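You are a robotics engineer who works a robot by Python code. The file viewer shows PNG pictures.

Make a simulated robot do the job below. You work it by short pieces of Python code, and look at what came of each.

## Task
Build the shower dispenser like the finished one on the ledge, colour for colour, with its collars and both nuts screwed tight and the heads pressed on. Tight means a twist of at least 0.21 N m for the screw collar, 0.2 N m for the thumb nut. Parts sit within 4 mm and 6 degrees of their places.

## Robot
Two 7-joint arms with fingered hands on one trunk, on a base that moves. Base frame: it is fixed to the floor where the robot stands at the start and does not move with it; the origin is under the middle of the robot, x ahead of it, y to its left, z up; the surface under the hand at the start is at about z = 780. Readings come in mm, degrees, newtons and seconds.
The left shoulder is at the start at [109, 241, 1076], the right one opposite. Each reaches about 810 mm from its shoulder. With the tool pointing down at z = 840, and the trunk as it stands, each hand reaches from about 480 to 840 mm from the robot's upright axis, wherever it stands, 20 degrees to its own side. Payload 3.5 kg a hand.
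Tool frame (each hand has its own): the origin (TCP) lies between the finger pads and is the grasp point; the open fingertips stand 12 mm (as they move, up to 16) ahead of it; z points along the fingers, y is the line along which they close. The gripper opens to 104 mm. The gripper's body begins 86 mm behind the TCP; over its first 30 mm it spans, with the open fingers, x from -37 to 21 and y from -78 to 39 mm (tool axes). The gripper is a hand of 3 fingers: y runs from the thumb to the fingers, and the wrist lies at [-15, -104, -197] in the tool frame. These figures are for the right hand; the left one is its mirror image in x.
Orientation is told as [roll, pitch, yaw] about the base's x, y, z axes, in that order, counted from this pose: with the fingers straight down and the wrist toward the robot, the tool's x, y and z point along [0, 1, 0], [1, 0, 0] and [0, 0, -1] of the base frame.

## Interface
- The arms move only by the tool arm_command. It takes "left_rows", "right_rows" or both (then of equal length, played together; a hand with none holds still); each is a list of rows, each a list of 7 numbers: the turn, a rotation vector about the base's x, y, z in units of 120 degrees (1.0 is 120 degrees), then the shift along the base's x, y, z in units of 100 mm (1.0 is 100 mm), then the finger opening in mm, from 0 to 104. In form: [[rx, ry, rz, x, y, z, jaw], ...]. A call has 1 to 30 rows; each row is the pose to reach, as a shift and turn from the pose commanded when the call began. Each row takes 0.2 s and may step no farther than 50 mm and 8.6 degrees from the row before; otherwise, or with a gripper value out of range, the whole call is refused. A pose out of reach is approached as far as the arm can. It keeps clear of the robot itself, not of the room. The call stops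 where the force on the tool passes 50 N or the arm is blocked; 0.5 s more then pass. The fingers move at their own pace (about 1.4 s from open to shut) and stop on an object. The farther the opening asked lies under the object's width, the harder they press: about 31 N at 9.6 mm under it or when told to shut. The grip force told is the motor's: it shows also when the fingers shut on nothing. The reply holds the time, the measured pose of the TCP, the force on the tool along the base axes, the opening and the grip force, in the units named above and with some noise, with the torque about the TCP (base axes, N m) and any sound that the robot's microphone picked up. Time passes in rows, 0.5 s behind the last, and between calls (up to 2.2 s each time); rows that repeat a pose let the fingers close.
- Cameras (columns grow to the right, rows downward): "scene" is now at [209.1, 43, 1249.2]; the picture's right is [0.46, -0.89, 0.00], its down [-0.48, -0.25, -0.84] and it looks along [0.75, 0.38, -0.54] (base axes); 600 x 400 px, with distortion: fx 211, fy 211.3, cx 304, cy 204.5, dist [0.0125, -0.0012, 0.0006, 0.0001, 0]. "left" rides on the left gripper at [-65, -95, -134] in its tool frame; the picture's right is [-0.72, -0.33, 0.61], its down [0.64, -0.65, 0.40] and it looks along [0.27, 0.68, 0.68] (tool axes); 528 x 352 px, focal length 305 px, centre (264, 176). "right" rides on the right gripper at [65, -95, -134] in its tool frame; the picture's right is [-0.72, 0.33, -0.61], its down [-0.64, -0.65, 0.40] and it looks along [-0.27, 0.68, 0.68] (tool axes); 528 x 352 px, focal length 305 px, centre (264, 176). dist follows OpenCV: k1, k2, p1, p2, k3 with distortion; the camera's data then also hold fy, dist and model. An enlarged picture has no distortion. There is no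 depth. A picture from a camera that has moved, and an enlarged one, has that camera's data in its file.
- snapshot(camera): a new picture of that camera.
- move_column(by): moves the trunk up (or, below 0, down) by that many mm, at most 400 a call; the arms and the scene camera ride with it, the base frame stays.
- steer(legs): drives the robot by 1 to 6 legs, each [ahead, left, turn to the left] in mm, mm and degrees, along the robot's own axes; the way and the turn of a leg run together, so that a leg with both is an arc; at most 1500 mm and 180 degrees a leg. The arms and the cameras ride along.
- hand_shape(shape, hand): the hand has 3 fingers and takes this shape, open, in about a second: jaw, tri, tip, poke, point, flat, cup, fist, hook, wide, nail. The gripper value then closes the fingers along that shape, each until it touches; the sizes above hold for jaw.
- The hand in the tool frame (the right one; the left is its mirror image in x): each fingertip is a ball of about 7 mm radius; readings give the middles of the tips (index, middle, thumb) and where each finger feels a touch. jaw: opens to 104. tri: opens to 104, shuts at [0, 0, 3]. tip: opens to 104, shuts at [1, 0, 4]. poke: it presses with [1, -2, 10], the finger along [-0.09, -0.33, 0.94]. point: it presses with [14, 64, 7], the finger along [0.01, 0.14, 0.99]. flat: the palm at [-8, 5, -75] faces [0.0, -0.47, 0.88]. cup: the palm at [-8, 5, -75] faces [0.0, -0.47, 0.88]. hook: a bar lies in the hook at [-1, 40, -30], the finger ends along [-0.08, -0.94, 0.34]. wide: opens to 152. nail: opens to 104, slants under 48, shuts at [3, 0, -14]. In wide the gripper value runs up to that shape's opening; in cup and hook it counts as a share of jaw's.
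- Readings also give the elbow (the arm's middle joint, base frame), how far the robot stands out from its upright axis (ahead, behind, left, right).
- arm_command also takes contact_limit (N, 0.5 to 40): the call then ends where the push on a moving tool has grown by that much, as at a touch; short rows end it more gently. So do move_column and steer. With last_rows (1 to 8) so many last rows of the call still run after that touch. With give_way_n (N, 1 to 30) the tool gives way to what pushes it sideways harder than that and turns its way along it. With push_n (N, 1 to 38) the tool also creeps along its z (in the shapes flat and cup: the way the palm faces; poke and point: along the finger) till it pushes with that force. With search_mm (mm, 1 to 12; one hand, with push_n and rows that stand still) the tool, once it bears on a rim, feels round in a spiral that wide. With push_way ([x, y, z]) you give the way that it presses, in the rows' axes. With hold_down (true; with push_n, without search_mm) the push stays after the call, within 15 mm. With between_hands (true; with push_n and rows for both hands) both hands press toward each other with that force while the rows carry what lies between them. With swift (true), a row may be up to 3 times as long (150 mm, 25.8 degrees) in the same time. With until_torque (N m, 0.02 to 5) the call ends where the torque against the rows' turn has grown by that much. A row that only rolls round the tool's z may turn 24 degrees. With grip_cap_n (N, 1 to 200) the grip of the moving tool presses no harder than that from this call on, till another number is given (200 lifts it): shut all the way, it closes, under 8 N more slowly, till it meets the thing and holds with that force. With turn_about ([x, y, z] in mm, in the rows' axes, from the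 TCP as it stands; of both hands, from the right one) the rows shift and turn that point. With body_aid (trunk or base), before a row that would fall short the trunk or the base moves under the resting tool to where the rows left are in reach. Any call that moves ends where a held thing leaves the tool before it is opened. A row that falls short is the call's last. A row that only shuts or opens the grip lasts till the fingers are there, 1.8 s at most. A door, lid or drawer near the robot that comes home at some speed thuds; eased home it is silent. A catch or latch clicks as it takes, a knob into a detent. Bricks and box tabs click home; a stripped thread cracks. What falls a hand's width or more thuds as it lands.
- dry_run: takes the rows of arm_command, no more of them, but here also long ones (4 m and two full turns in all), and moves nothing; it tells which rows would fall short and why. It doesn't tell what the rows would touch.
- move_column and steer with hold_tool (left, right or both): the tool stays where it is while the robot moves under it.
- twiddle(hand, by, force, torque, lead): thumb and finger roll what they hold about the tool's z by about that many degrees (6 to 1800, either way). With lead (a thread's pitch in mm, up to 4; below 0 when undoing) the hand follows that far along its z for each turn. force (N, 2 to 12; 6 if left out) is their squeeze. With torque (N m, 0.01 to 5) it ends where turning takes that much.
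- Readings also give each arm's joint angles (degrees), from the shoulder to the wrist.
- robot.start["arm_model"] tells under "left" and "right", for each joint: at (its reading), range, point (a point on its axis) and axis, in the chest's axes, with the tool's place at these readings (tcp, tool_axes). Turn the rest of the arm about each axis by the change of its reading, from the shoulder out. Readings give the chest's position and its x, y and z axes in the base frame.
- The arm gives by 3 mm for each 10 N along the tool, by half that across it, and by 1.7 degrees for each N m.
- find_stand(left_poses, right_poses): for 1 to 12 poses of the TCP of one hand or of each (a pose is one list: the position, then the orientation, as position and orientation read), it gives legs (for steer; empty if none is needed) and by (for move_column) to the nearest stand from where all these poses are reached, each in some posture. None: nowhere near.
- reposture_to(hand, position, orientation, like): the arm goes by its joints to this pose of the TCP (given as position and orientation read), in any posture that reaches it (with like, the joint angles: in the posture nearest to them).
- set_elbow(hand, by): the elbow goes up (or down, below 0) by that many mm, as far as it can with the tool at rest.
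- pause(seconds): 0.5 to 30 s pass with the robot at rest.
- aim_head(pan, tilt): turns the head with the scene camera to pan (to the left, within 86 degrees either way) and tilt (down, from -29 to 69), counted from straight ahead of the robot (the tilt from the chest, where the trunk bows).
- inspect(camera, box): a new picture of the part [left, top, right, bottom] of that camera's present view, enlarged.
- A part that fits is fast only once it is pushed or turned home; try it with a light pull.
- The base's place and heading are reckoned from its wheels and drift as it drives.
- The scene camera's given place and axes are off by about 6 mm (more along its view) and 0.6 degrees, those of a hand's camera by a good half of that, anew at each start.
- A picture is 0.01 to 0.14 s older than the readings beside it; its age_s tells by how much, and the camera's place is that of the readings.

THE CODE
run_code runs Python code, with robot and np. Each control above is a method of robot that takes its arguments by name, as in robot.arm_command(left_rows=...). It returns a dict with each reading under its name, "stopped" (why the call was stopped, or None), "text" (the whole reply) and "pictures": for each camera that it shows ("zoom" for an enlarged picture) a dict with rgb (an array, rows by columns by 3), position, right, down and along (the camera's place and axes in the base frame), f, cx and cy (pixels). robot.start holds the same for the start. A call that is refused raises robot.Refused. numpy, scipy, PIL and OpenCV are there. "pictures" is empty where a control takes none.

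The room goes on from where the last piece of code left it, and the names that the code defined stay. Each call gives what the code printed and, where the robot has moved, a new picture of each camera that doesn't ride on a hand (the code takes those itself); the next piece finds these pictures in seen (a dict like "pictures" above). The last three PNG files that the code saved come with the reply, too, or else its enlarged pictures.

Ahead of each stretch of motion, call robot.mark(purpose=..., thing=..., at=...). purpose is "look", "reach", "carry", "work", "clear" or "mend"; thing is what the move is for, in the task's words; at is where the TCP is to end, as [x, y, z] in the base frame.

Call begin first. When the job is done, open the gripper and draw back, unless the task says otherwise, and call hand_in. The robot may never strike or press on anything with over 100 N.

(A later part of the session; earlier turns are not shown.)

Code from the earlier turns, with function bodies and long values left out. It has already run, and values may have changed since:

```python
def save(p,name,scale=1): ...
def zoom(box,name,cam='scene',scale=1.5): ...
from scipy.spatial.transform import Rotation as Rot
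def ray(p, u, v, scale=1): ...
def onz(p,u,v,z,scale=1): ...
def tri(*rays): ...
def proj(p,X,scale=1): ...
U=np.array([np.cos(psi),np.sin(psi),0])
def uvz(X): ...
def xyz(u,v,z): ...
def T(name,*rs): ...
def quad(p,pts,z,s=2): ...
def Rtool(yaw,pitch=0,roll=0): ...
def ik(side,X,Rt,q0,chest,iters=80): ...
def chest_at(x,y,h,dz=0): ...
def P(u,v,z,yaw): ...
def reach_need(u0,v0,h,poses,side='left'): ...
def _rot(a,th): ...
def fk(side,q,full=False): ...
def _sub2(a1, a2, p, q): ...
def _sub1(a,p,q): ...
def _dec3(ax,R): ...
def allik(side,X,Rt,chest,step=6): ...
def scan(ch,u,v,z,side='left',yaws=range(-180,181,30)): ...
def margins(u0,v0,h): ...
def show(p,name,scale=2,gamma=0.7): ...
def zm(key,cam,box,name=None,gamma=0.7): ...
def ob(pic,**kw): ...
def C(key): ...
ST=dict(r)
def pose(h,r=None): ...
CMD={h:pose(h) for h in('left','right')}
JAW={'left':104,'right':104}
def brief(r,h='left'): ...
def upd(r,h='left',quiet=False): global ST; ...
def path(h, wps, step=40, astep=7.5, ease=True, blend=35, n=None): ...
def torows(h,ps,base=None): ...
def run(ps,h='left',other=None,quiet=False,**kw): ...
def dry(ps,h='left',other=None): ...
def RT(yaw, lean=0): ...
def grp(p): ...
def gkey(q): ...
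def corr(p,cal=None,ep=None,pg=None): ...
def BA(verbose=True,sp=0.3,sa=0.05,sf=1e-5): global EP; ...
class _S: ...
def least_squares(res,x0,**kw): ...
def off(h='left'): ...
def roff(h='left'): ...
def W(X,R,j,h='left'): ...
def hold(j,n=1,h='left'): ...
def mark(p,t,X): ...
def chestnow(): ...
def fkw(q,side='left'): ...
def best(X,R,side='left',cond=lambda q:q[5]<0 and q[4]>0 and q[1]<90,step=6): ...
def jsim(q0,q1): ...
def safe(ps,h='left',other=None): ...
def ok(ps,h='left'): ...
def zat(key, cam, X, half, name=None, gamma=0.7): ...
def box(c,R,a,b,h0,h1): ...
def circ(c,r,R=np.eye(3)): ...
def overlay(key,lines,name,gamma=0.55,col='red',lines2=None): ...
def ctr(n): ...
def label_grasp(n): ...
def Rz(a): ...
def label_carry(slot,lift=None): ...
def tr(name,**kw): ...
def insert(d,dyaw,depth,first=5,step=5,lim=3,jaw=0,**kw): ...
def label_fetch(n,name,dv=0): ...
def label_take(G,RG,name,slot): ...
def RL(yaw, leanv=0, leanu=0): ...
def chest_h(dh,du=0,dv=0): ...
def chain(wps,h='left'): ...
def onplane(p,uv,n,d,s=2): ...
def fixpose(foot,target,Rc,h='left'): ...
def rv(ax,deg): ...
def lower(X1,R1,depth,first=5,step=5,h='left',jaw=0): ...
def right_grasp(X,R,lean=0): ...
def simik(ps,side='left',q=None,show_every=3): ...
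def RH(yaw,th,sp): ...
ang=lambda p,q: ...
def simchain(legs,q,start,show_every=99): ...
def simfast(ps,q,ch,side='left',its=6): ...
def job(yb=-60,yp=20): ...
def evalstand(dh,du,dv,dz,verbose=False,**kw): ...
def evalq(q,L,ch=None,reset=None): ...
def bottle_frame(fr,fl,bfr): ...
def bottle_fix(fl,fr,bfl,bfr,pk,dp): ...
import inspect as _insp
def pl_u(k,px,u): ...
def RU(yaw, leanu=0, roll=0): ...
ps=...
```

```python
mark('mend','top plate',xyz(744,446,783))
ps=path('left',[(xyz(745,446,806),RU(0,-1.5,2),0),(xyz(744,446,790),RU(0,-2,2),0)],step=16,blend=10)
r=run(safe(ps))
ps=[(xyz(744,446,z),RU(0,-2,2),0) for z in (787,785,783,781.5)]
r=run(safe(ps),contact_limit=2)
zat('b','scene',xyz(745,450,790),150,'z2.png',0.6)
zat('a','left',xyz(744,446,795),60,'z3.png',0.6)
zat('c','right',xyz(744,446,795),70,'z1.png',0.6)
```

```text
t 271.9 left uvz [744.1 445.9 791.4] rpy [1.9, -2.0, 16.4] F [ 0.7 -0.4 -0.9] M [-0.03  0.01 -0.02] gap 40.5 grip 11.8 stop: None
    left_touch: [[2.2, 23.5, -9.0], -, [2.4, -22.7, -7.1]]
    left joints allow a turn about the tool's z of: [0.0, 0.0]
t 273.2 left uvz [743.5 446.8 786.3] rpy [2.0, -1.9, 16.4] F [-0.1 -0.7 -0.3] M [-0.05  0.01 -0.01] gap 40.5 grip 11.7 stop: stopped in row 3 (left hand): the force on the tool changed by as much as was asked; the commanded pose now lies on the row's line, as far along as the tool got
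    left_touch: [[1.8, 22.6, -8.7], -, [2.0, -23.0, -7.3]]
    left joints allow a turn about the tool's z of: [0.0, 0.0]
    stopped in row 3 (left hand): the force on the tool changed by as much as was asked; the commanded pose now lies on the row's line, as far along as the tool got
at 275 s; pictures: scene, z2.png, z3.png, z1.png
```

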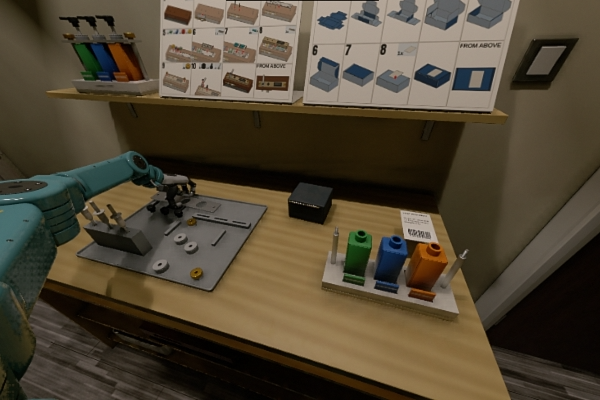

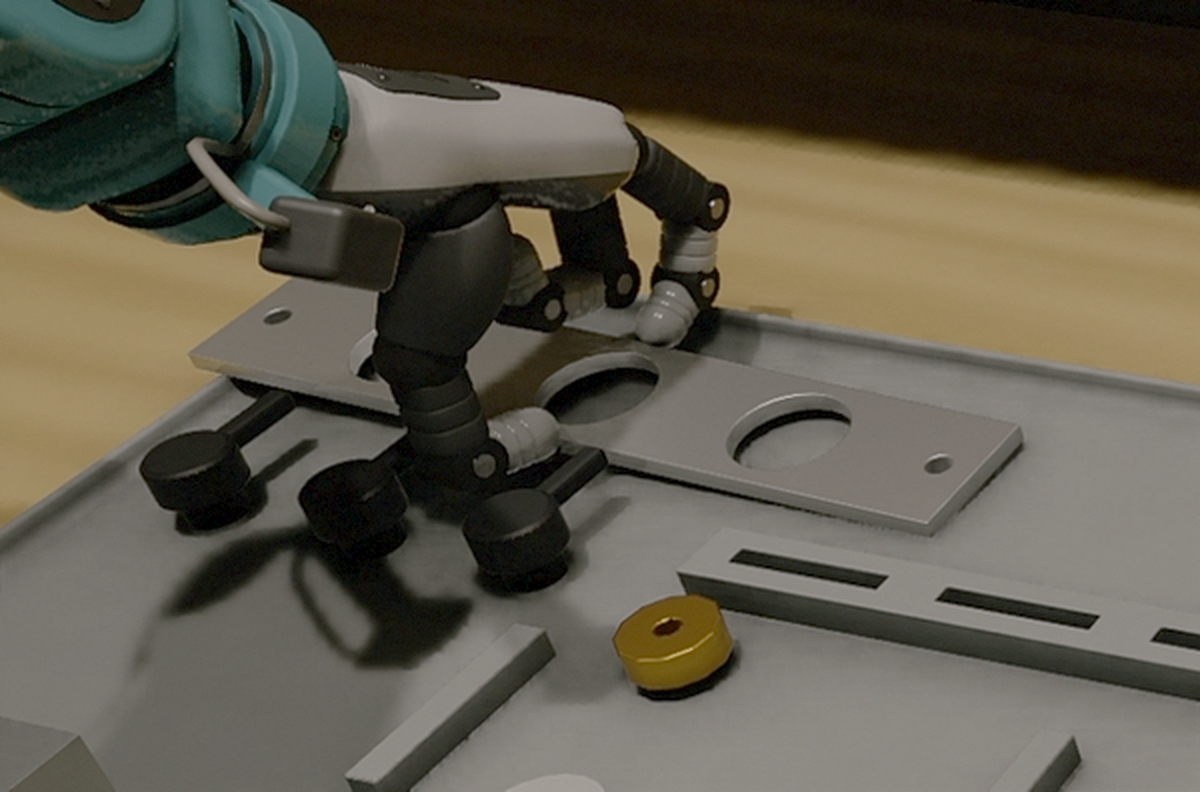

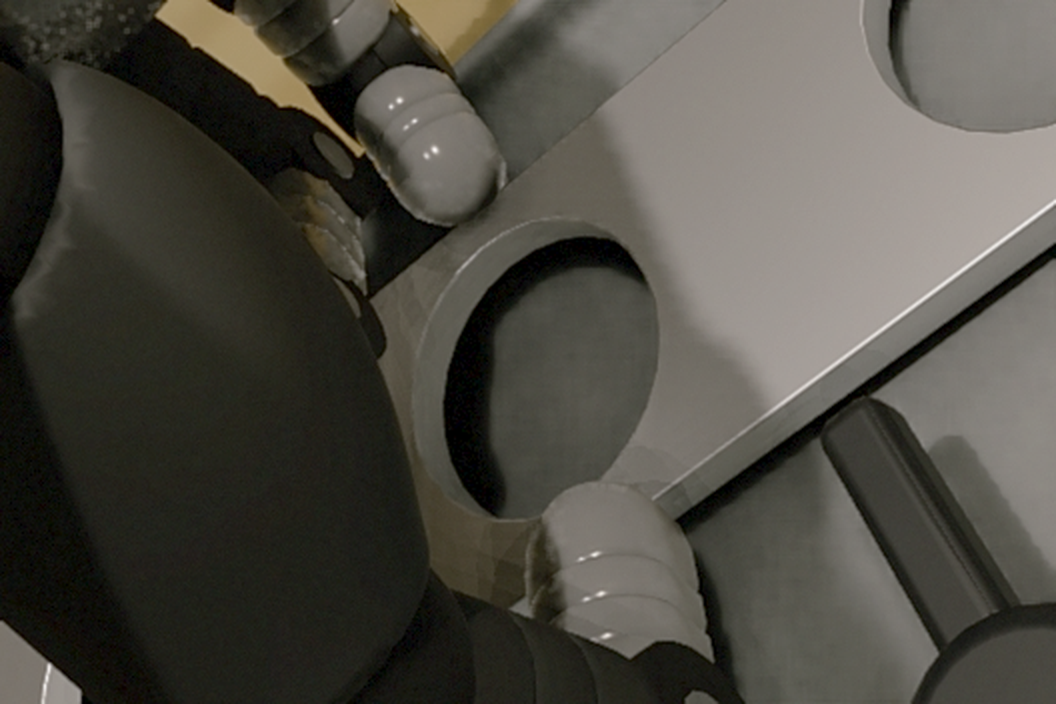

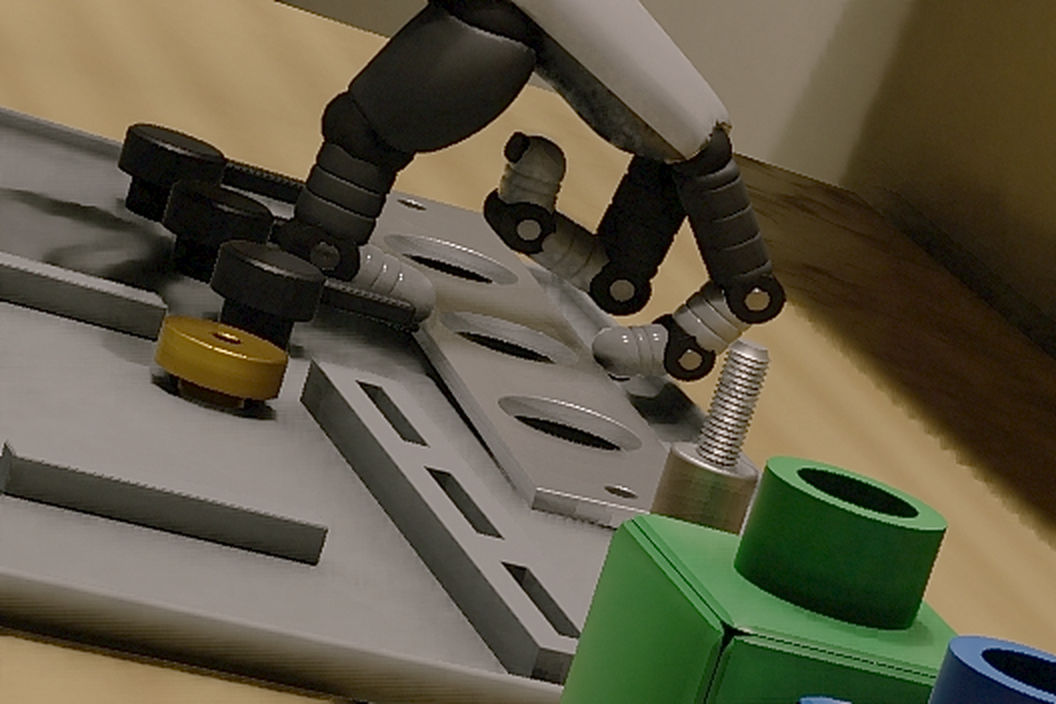

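```python
X=uvz(CMD['left'][0])
mark('mend','top plate',xyz(743,445,822))
Rr_=RU(0,-2,2)
ps=[(xyz(*X),Rr_,50),(xyz(X[0],X[1],X[2]+3),Rr_,50),(xyz(743,445.5,798),RU(0,-1,2),50),(xyz(742.5,445,812),RU(0,0,2),50),(xyz(742.5,445,821),RU(0,0,2),50),(xyz(742.5,445,823),RU(0,0,2),50)]
r=run(safe(ps))
upd(robot.hand_shape(shape='jaw',hand='left')); JAW['left']=104
zat('b','scene',xyz(745,450,790),150,'z2.png',0.6)
zat('a','left',xyz(744,420,795),90,'z3.png',0.6)
zat('c','right',xyz(744,446,795),70,'z1.png',0.6)
```

```text
t 276.2 left uvz [741.  445.  823.9] rpy [1.7, -0.2, 16.5] F [-0.9  0.6  1. ] M [ 0.02  0.   -0.01] gap 49.3 grip 0.1 stop: None
    left joints allow a turn about the tool's z of: [0.0, -90.0]
t 277.2 left uvz [741.1 444.9 823.7] rpy [1.8, 0.0, 16.4] F [ 0.2 -0.6  0.5] M [ 0.01 -0.04  0.02] gap 96.6 grip 0.0 stop: None
at 279 s; pictures: scene, z2.png, z3.png, z1.png
```

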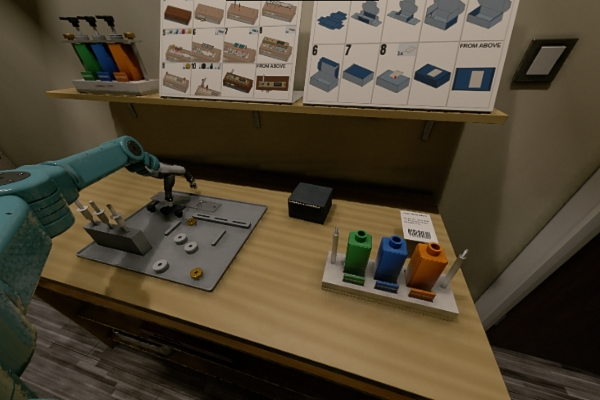

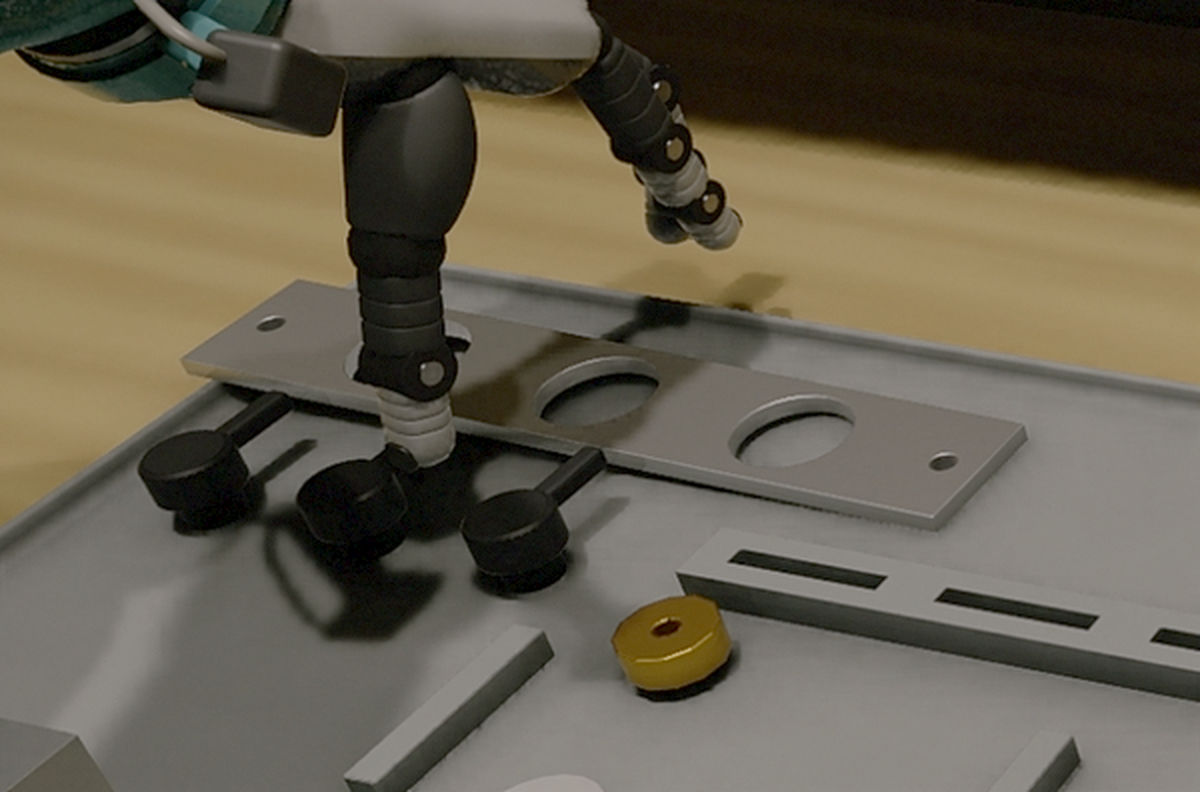

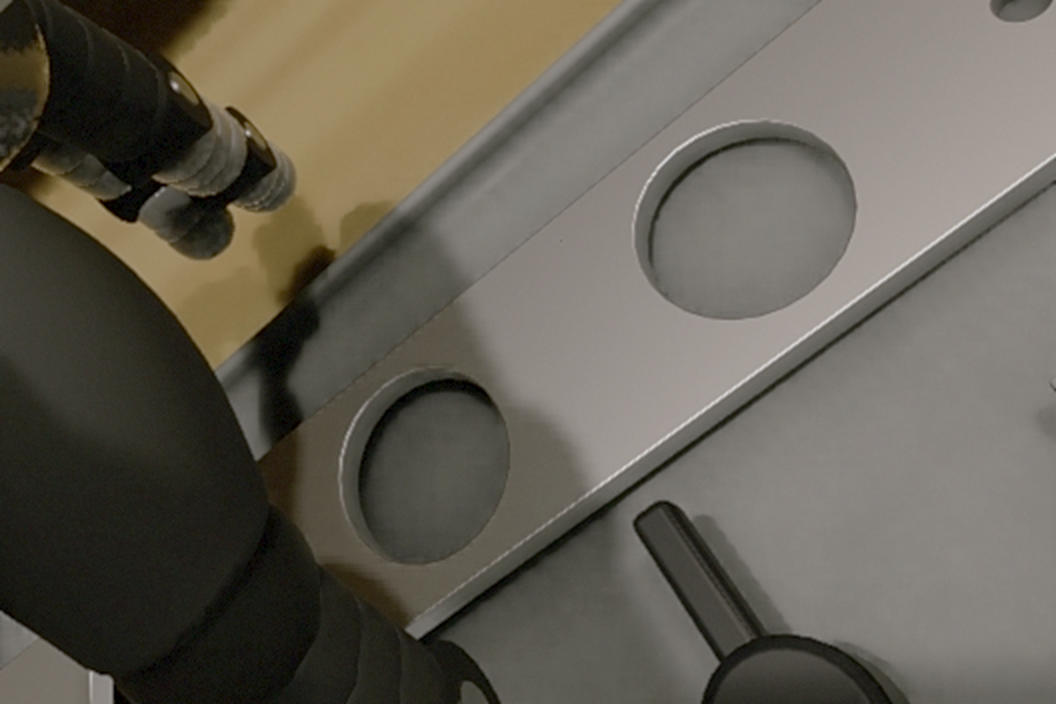

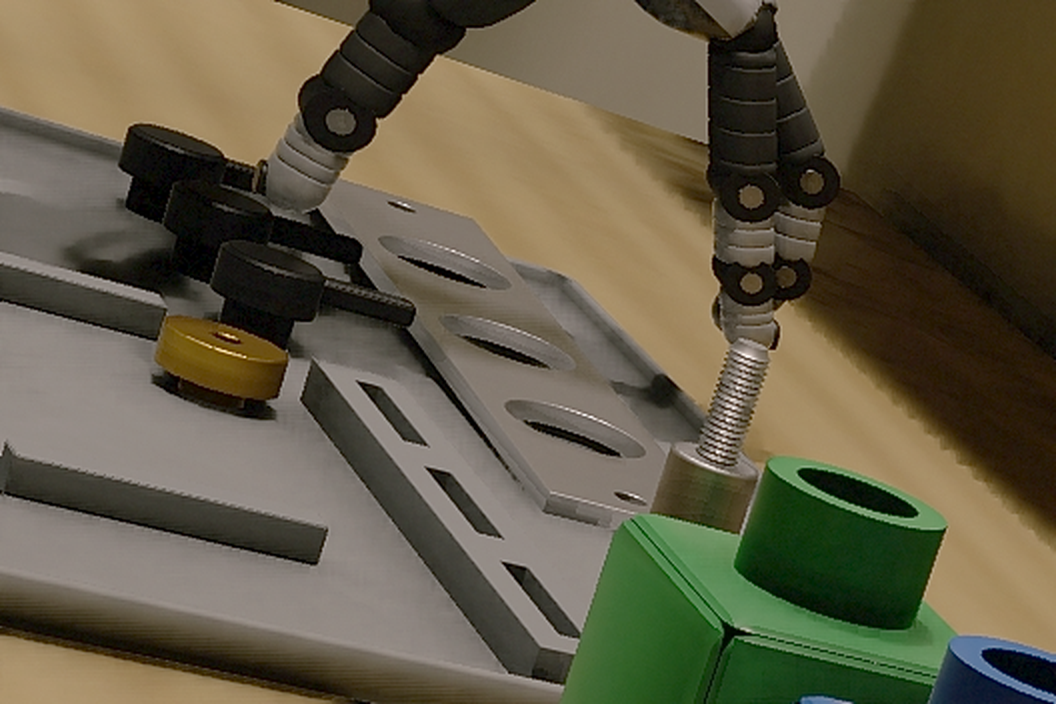

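```python
hL=tr('hL',b=(271,323),c=(402,206)); hR=tr('hR',b=(943,461),c=(628,497),a=(1021,1))
h2=tr('h2',b=(598,391),a=(425,464),c=(508,342)); h3=tr('h3',b=(792,430),a=(745,220),c=(575,429))
sp=tr('spout3 tip',b=(594,449),a=(650,509),c=(412,307))
d=uvz(hL)-uvz(hR); print(np.linalg.norm(d),'yaw',np.degrees(np.arctan2(-d[0],d[1])),'roll',np.degrees(np.arctan2(d[2],d[1])))
```

```text
hL [735.93 556.84 802.73] [1.0, 1.0]
hR [740.71 328.34 791.58] [2.5, 1.9, 1.2]
h2 [739.05 444.55 796.44] [2.2, 1.2, 1.2]
h3 [739.93 378.15 793.49] [2.3, 1.3, 1.3]
spout3 tip [705.58 413.65 805.55] [1.9, 0.9, 1.6]
228.82268882279294 yaw 1.1972516004422558 roll 2.7960329100447714
at 279 s; pictures: none, as the robot has not moved
```

```python
tr('h2',b=(598,391),a=(425,464)); tr('h3',b=(792,430),a=(745,220)); tr('hR',b=(943,461),a=(1021,1))
for n,k,px,z in [('hL','b',(271,323),798.6),('h2','b',(598,391),794.6),('h3','b',(792,430),792.3),('hR','b',(943,461),790.7),('h2','a',(425,464),794.6),('h3','a',(745,220),792.3),
                 ('front','a',(410,626),795),('front','a',(1054,155),791),('back','a',(262,457),795),('back','a',(822,1),792)]:
    print(n,k,uvz(onz(C(k),*px,z,2)).round(1))
```

```text
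h2 [741.81 446.54 793.56] [1.4, 1.4]
h3 [741.91 378.73 791.56] [1.5, 1.5]
hR [743.08 328.41 789.35] [1.2, 1.2]
hL b [741.9 564.5 798.6]
h2 b [742.3 445.1 794.6]
h3 b [743.1 378.2 792.3]
hR b [743.3 327.3 790.7]
h2 a [739.8 446.5 794.6]
h3 a [739.8 379.2 792.3]
front a [717.7 461.8 795. ]
front a [718.9 343.3 791. ]
back a [763.2 476.8 795. ]
back a [763.  346.8 792. ]
at 279 s; pictures: none, as the robot has not moved
```

```python
RP_=RU(0.3,0,1.9)
mark('reach','top plate',xyz(742,444.5,796))
ps=[(xyz(742.5,444.6,821),RP_,72),(xyz(742.5,444.6,817),RP_,56),(xyz(742.5,444.6,810),RP_,55),(xyz(742.5,444.6,804),RP_,55),(xyz(742.5,444.6,801),RP_,55)]
r=run(safe(ps))
X=uvz(pose('left')[0]); Xc=uvz(CMD['left'][0]); du=742-X[0]; dv=444.5-X[1]
ps=[(xyz(Xc[0]+du*0.7,Xc[1]+dv*0.7,Xc[2]-d),RP_,55) for d in (2,4,6,7.5)]
r=run(safe(ps),contact_limit=2.5)
print(ST['left_fingertips'])
zat('a','left',xyz(742,446,795),55,'z3.png',0.6)
zat('c','right',xyz(742,446,795),50,'z1.png',0.6)
```

```text
t 280.2 left uvz [742.3 444.6 800.9] rpy [1.8, -0.1, 16.4] F [-0.4  0.4  1.2] M [ 0.    0.04 -0.03] gap 51.8 grip 0.1 stop: None
    left joints allow a turn about the tool's z of: [0.0, -90.0]
t 281.6 left uvz [742.8 443.9 798.6] rpy [1.8, -0.1, 16.4] F [ 0.3 -0.2  1. ] M [-0.03 -0.   -0.03] gap 54.0 grip 0.1 stop: stopped in row 4 (left hand): the force on the tool changed by as much as was asked; the commanded pose now lies on the row's line, as far along as the tool got
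    left_touch: [[-9.6, 36.9, 12.6], -, -]
    left joints allow a turn about the tool's z of: [0.0, -90.0]
    stopped in row 4 (left hand): the force on the tool changed by as much as was asked; the commanded pose now lies on the row's line, as far along as the tool got
[[-6.1, 34.3, 3.8], [10.7, 33.7, 4.8], [0.1, -35.6, 3.6]]
at 282 s; pictures: scene, z3.png, z1.png
```

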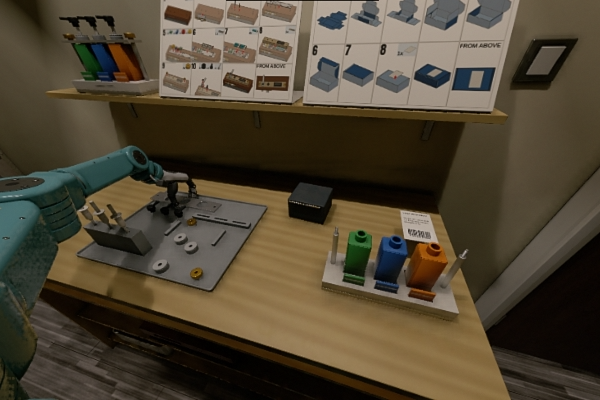

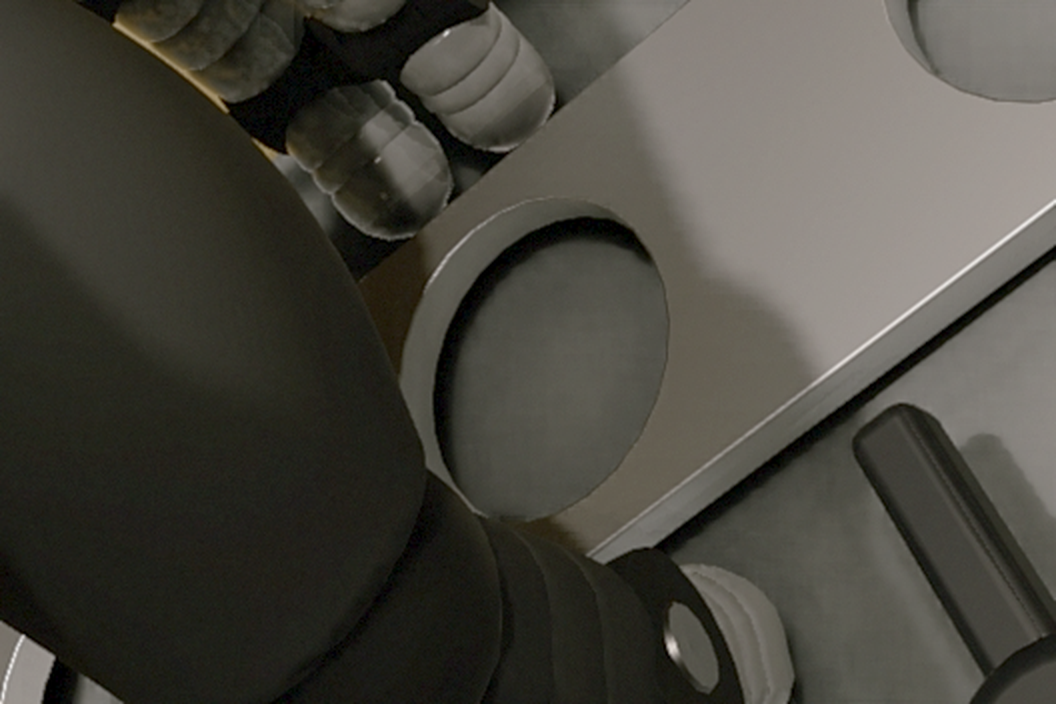

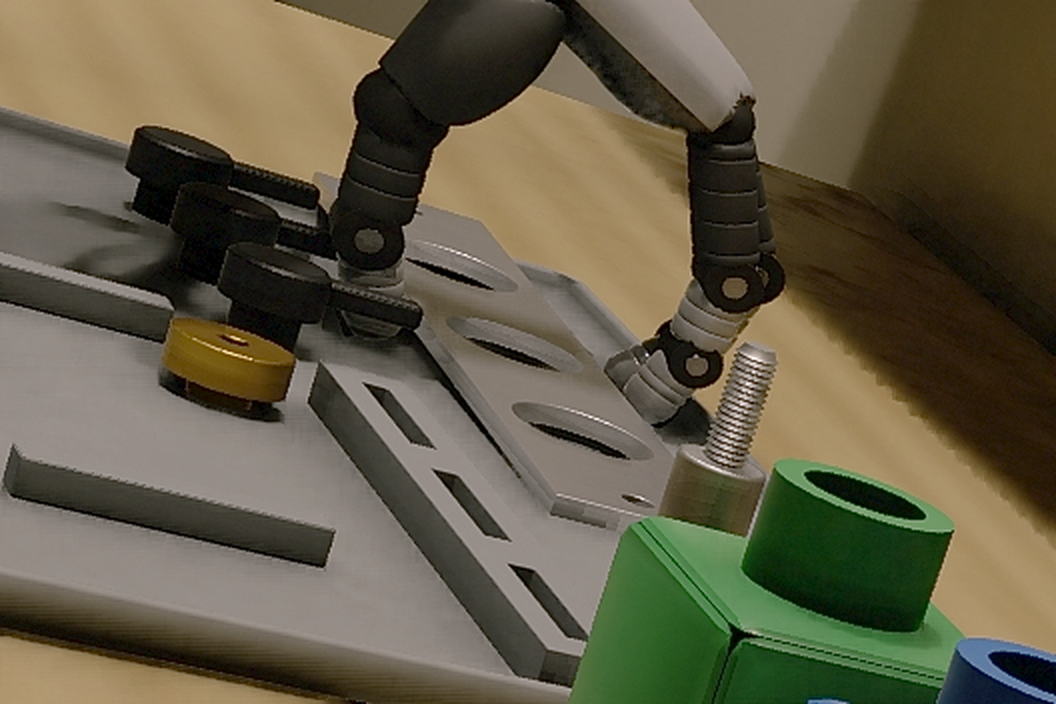

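```python
r=run(hold(55,2),push_n=3)
r=run(hold(0,6),push_n=3,grip_cap_n=18)
print(ST['left_fingertips'])
zat('a','left',xyz(742,446,795),55,'z3.png',0.6)
X=uvz(CMD['left'][0]); R1=CMD['left'][1]
mark('carry','top plate',xyz(X[0],X[1],X[2]+8))
ps=[(xyz(X[0]+0.2*d,X[1],X[2]+d),R1,0) for d in (2,4.5,7,9,10,10,10)]
r=run(safe(ps))
print(ST['left_fingertips'])
zat('a2','left',xyz(742,446,803),55,'z1.png',0.6)
zat('b','scene',xyz(745,450,790),150,'z2.png',0.6)
```

```text
t 284.8 left uvz [743.  443.9 798.4] rpy [1.7, -0.4, 16.5] F [0.4 0.1 4.5] M [-0.   -0.11 -0.01] gap 54.6 grip 0.1 stop: None
    left_mean force: [-0.44, -0.01, 1.52]
    left_touch: [[-9.3, 36.9, 11.8], -, [-4.3, -40.1, 11.7]]
    right_mean force: [0.02, -0.01, 0.07]
    left joints allow a turn about the tool's z of: [0.0, -90.0]
t 286.4 left uvz [743.4 443.9 798.5] rpy [1.7, -0.2, 16.6] F [-0.  -0.1  2.5] M [-0.02 -0.07  0.  ] gap 39.5 grip 18.5 stop: None
    left_mean force: [0.51, -0.23, 3.31]
    left_touch: [[-5.9, 22.7, 6.5], [11.2, 21.9, 4.0], [0.4, -24.9, 3.3]]
    right_mean force: [0.08, -0.19, 0.04]
    left joints allow a turn about the tool's z of: [0.0, -90.0]
[[-5.4, 25.4, 4.0], [11.4, 26.5, 4.0], [0.4, -29.4, 2.9]]
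t 288.3 left uvz [744.2 445.4 804.2] rpy [1.6, -0.1, 16.5] F [-0.1  0.7 -1.3] M [-0.01 -0.04  0.01] gap 38.6 grip 17.9 stop: None
    left_mean force: [0.26, -0.07, -1.27]
    left_touch: [[-5.4, 21.8, 4.2], [11.4, 20.7, 3.9], [-0.7, -24.3, 2.4]]
    right_mean force: [0.25, -0.21, -0.25]
    left joints allow a turn about the tool's z of: [0.0, -90.0]
[[-5.4, 25.4, 4.0], [11.4, 26.5, 4.0], [0.4, -29.4, 2.9]]
at 289 s; pictures: scene, z3.png, z1.png, z2.png
```

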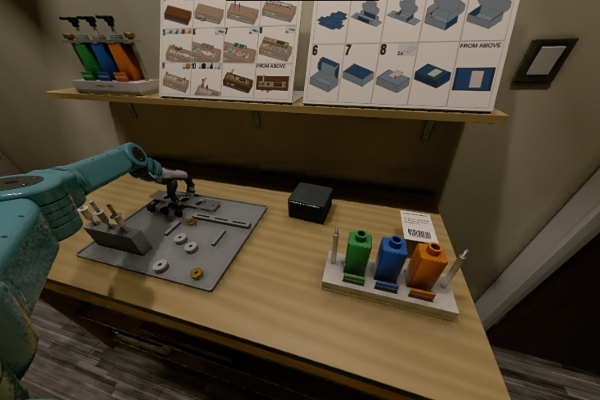

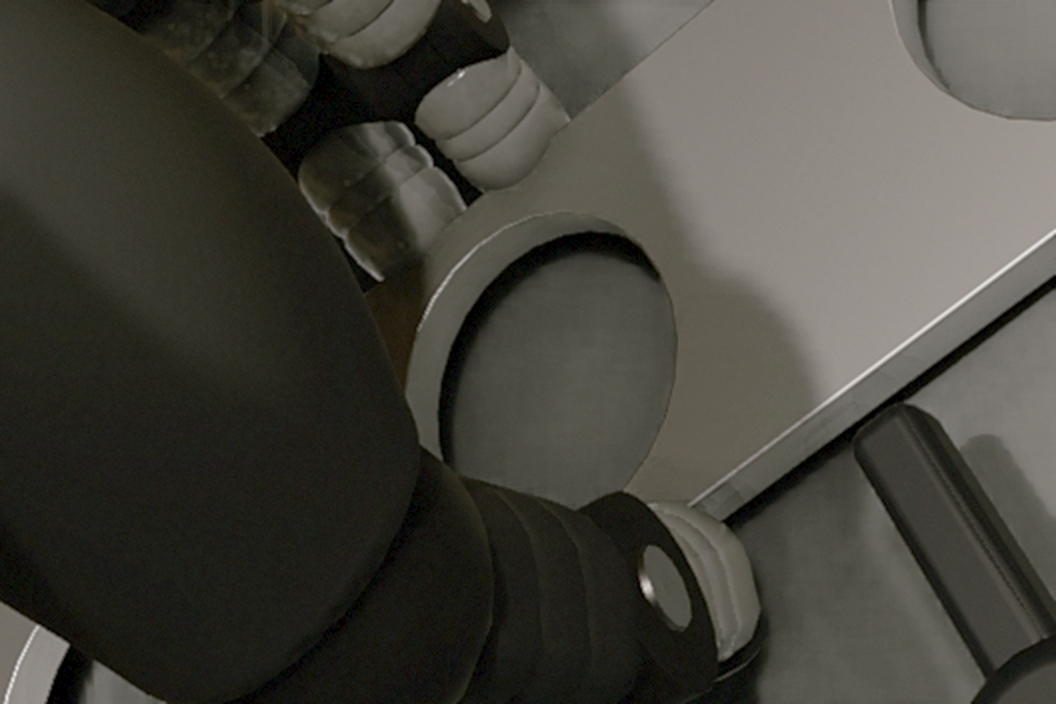

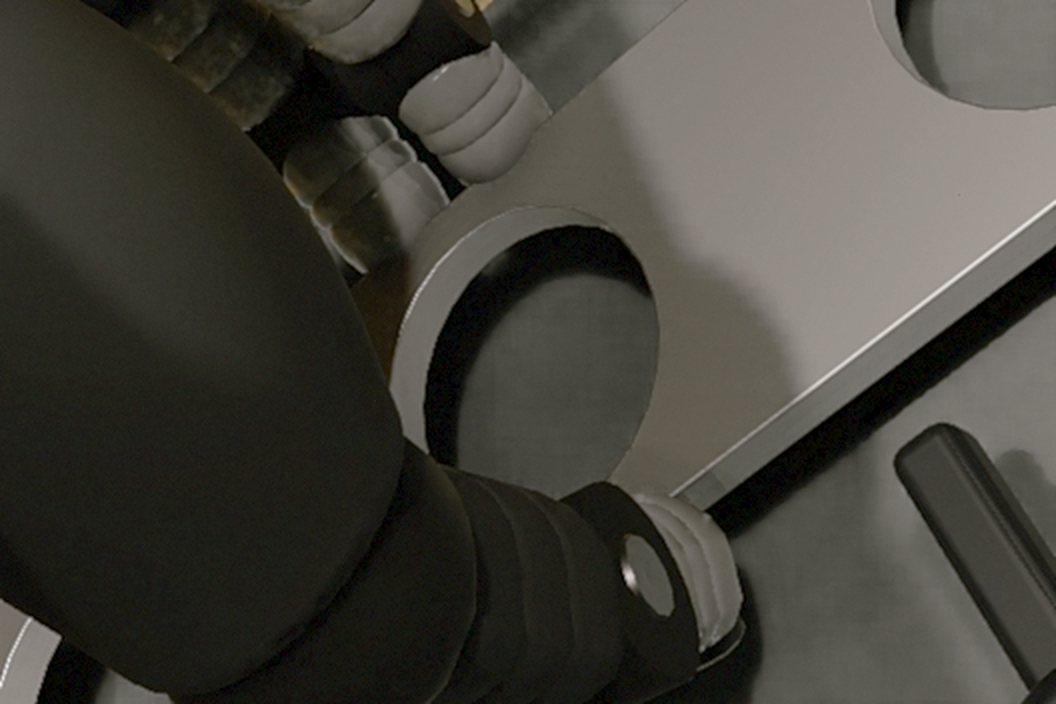

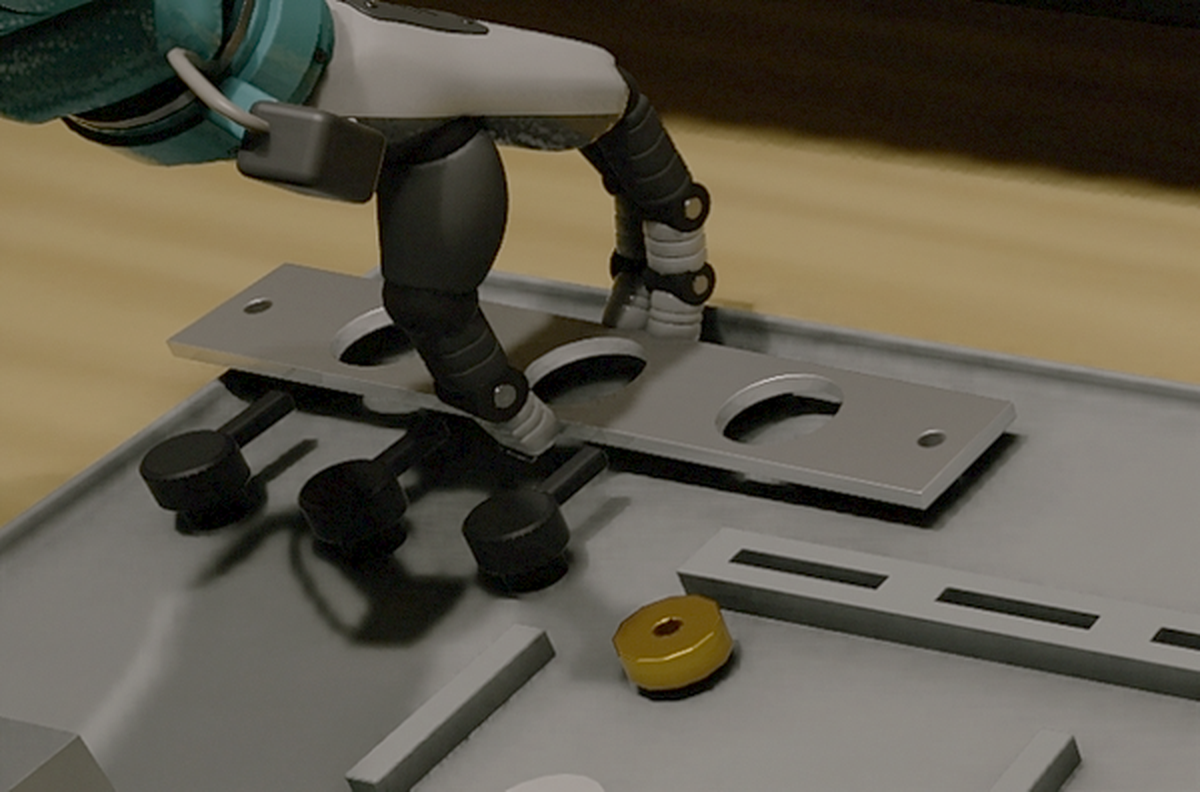

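```python
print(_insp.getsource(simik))
print(ST['left_joint angles'],ST['left_elbow'])
RPB=RU(0.6,0,0)
ps=path('left',[(xyz(742,440,850),RU(0.3,0,1),0),(xyz(700,270,935),RPB,0),(xyz(620,30,965),RPB,0),(xyz(601.5,-228,962),RPB,0),(xyz(601.5,-228.5,949),RPB,0)],step=30,blend=30)
print(len(ps)); print(robot.dry_run(left_rows=torows('left',ps))['text'])
simik(ps,3)
```

```text
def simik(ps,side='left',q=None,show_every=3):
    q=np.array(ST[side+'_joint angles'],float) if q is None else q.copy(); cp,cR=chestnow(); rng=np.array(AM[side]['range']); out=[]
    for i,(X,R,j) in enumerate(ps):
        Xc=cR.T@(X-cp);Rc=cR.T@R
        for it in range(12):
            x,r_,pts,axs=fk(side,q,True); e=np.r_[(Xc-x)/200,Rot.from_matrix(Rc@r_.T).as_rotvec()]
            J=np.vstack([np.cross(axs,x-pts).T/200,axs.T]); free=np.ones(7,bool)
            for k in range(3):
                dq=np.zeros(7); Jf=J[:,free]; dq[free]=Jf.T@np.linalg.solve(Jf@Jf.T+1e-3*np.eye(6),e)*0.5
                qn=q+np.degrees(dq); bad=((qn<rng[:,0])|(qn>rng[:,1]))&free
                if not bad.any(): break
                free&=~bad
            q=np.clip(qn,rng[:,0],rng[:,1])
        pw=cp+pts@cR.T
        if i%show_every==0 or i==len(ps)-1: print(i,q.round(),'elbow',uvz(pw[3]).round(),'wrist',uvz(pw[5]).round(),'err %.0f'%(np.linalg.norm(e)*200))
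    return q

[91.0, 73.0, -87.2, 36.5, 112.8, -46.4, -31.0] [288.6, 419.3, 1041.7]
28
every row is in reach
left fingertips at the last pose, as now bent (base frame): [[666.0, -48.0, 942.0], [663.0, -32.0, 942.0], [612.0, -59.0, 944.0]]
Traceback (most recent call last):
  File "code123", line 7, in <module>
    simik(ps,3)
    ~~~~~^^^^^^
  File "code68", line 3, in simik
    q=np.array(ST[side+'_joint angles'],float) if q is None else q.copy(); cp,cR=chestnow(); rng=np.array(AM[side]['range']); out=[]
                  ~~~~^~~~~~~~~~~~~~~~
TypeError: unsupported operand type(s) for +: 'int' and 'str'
at 291 s; pictures: scene
```

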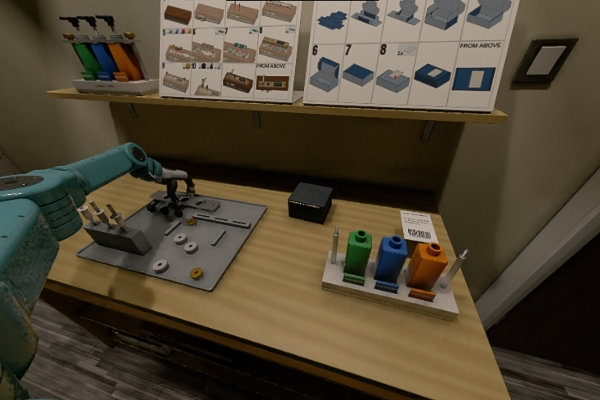

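```python
simik(ps,show_every=4)
mark('carry','top plate',xyz(601.5,-228.5,949))
r=run(safe(ps))
print(ST['left_fingertips'],ST['left_joint angles'])
zat('t','scene',xyz(601,-227,935),150,'z1.png',0.6)
zat('t2','right',xyz(602,-340,935),45,'z2.png',0.6)
zat('t3','left',xyz(601,-290,935),90,'z3.png',0.6)
```

```text
0 [ 93.  74. -88.  38. 110. -48. -29.] elbow [ 393.  324. 1052.] wrist [ 639.  452. 1017.] err 0
4 [105.  86. -88.  72.  88. -55.   2.] elbow [ 341.  355. 1074.] wrist [ 619.  379. 1084.] err 0
8 [110.  88. -85.  96.  76. -67.  25.] elbow [ 330.  359. 1079.] wrist [ 593.  279. 1131.] err 0
12 [112.  83. -83. 115.  70. -77.  48.] elbow [ 351.  349. 1084.] wrist [ 558.  171. 1146.] err 0
16 [114.  70. -82. 126.  68. -89.  69.] elbow [ 409.  311. 1098.] wrist [ 522.   62. 1160.] err 0
20 [115.  48. -83. 122.  66. -97.  85.] elbow [ 480.  223. 1115.] wrist [ 508.  -52. 1161.] err 0
24 [ 115.   26.  -85.  109.   65. -100.   94.] elbow [ 514.  111. 1126.] wrist [ 500. -166. 1160.] err 0
27 [ 114.   17.  -87.  102.   63. -100.   96.] elbow [ 516.   64. 1121.] wrist [ 497. -214. 1146.] err 0
t 297.2 left uvz [ 599.2 -226.5  945.6] rpy [0.1, 0.4, 16.9] F [ 0.6  0.4 -2. ] M [-0.03  0.02 -0.02] gap 38.4 grip 17.9 stop: None
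    left_touch: [[-5.3, 22.4, 3.9], [10.7, 21.9, 4.5], [0.7, -23.8, 2.6]]
    left joints allow a turn about the tool's z of: [170.0, -100.0]
[[-5.4, 25.4, 4.0], [10.9, 27.1, 3.6], [0.4, -29.4, 2.9]] [112.8, 17.0, -85.9, 101.9, 62.5, -100.1, 95.6]
at 299 s; pictures: scene, z1.png, z2.png, z3.png
```

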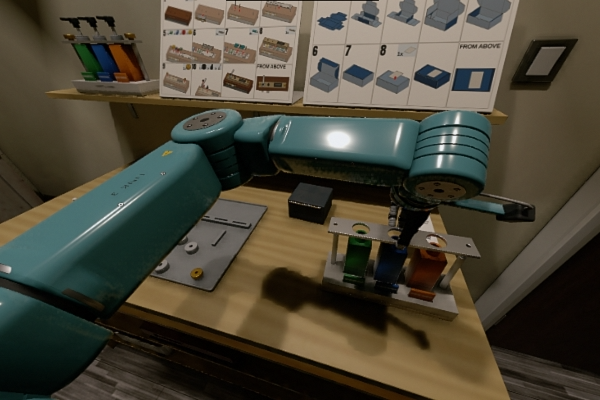

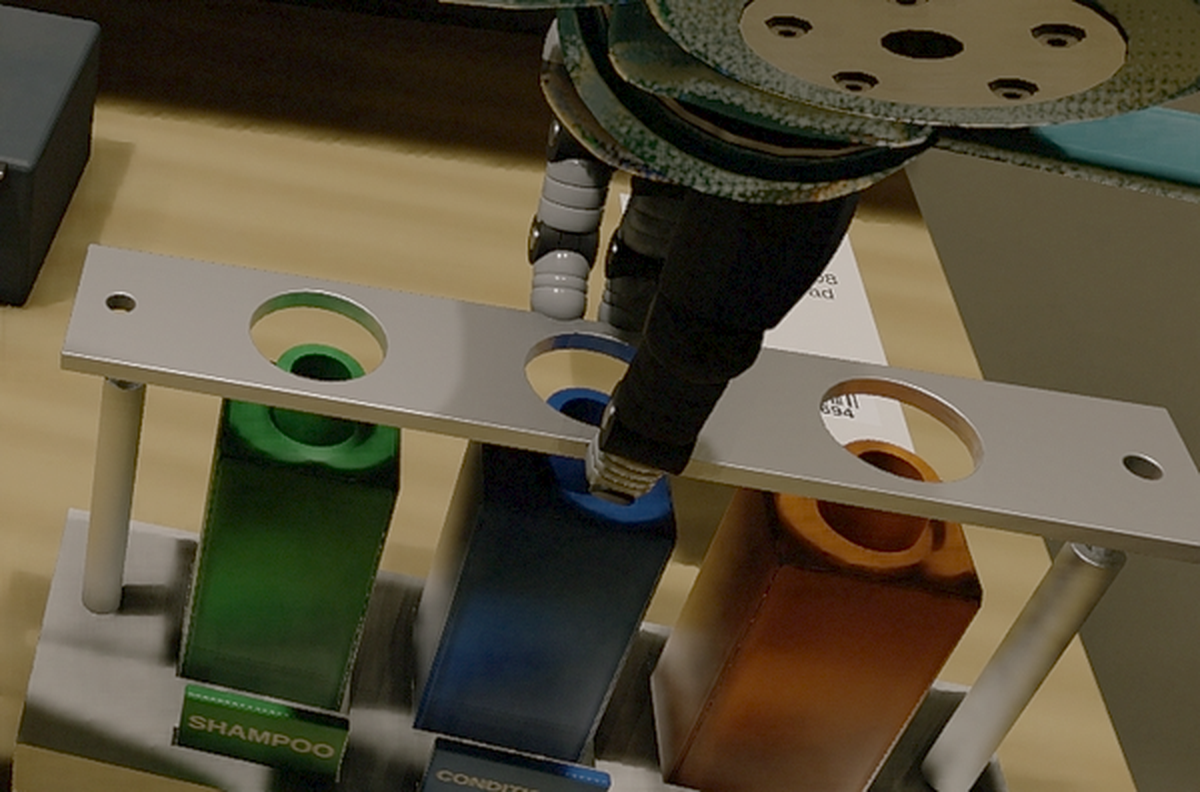

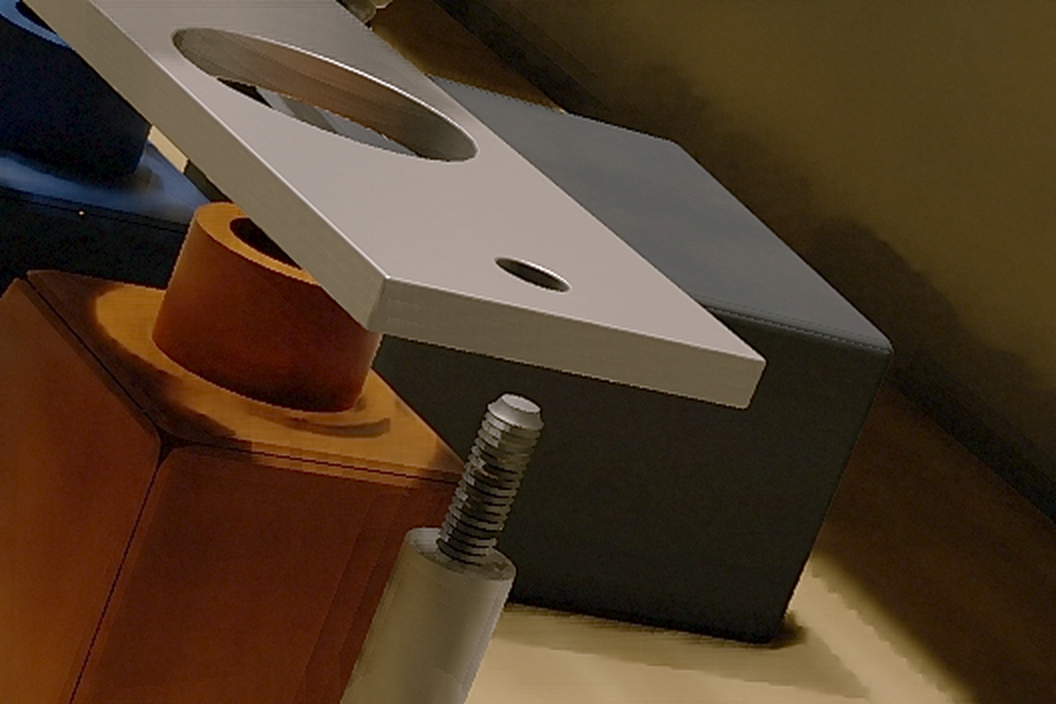

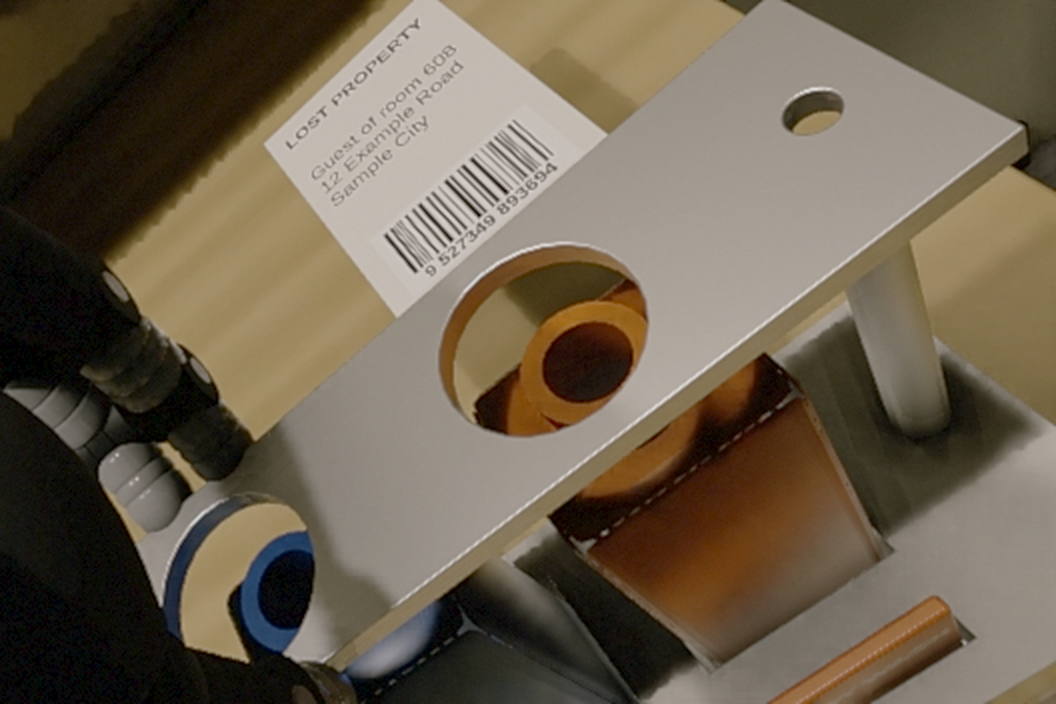

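```python
hR=tr('hR',t=(1142,466),t2=(533,274),t3=(813,111)); h3=tr('h3',t=(902,430),t2=(325,94),t3=(543,339))
tr('hR(2)',t2=(533,274),t3=(813,111))
print('tipR from t2 on z', uvz(onz(C('t2'),517,406,930.9,2)), proj(C('t2'),xyz(602,-345.5,930.9),2))
print('orange neck', uvz(onz(C('t3'),587,361,927,2)))
zat('t4','right',xyz(600,-125,932),45,'z2.png',0.6)
zat('t5','scene',xyz(600,-130,935),50,'z1.png',0.6)
zat('t6','scene',xyz(602,-325,935),50,'z3.png',0.6)
```

```text
hR [ 598.13 -341.97  944.66] [0.7, 0.5, 0.4]
h3 [ 596.68 -291.76  944.04] [0.8, 0.4, 0.6]
hR(2) [ 597.79 -342.22  944.46] [0.2, 0.2]
tipR from t2 on z [ 599.33 -345.7   930.9 ] [[538.22 409.44]]
orange neck [ 598.56 -295.34  927.  ]
at 302 s; pictures: z2.png, z1.png, z3.png
```

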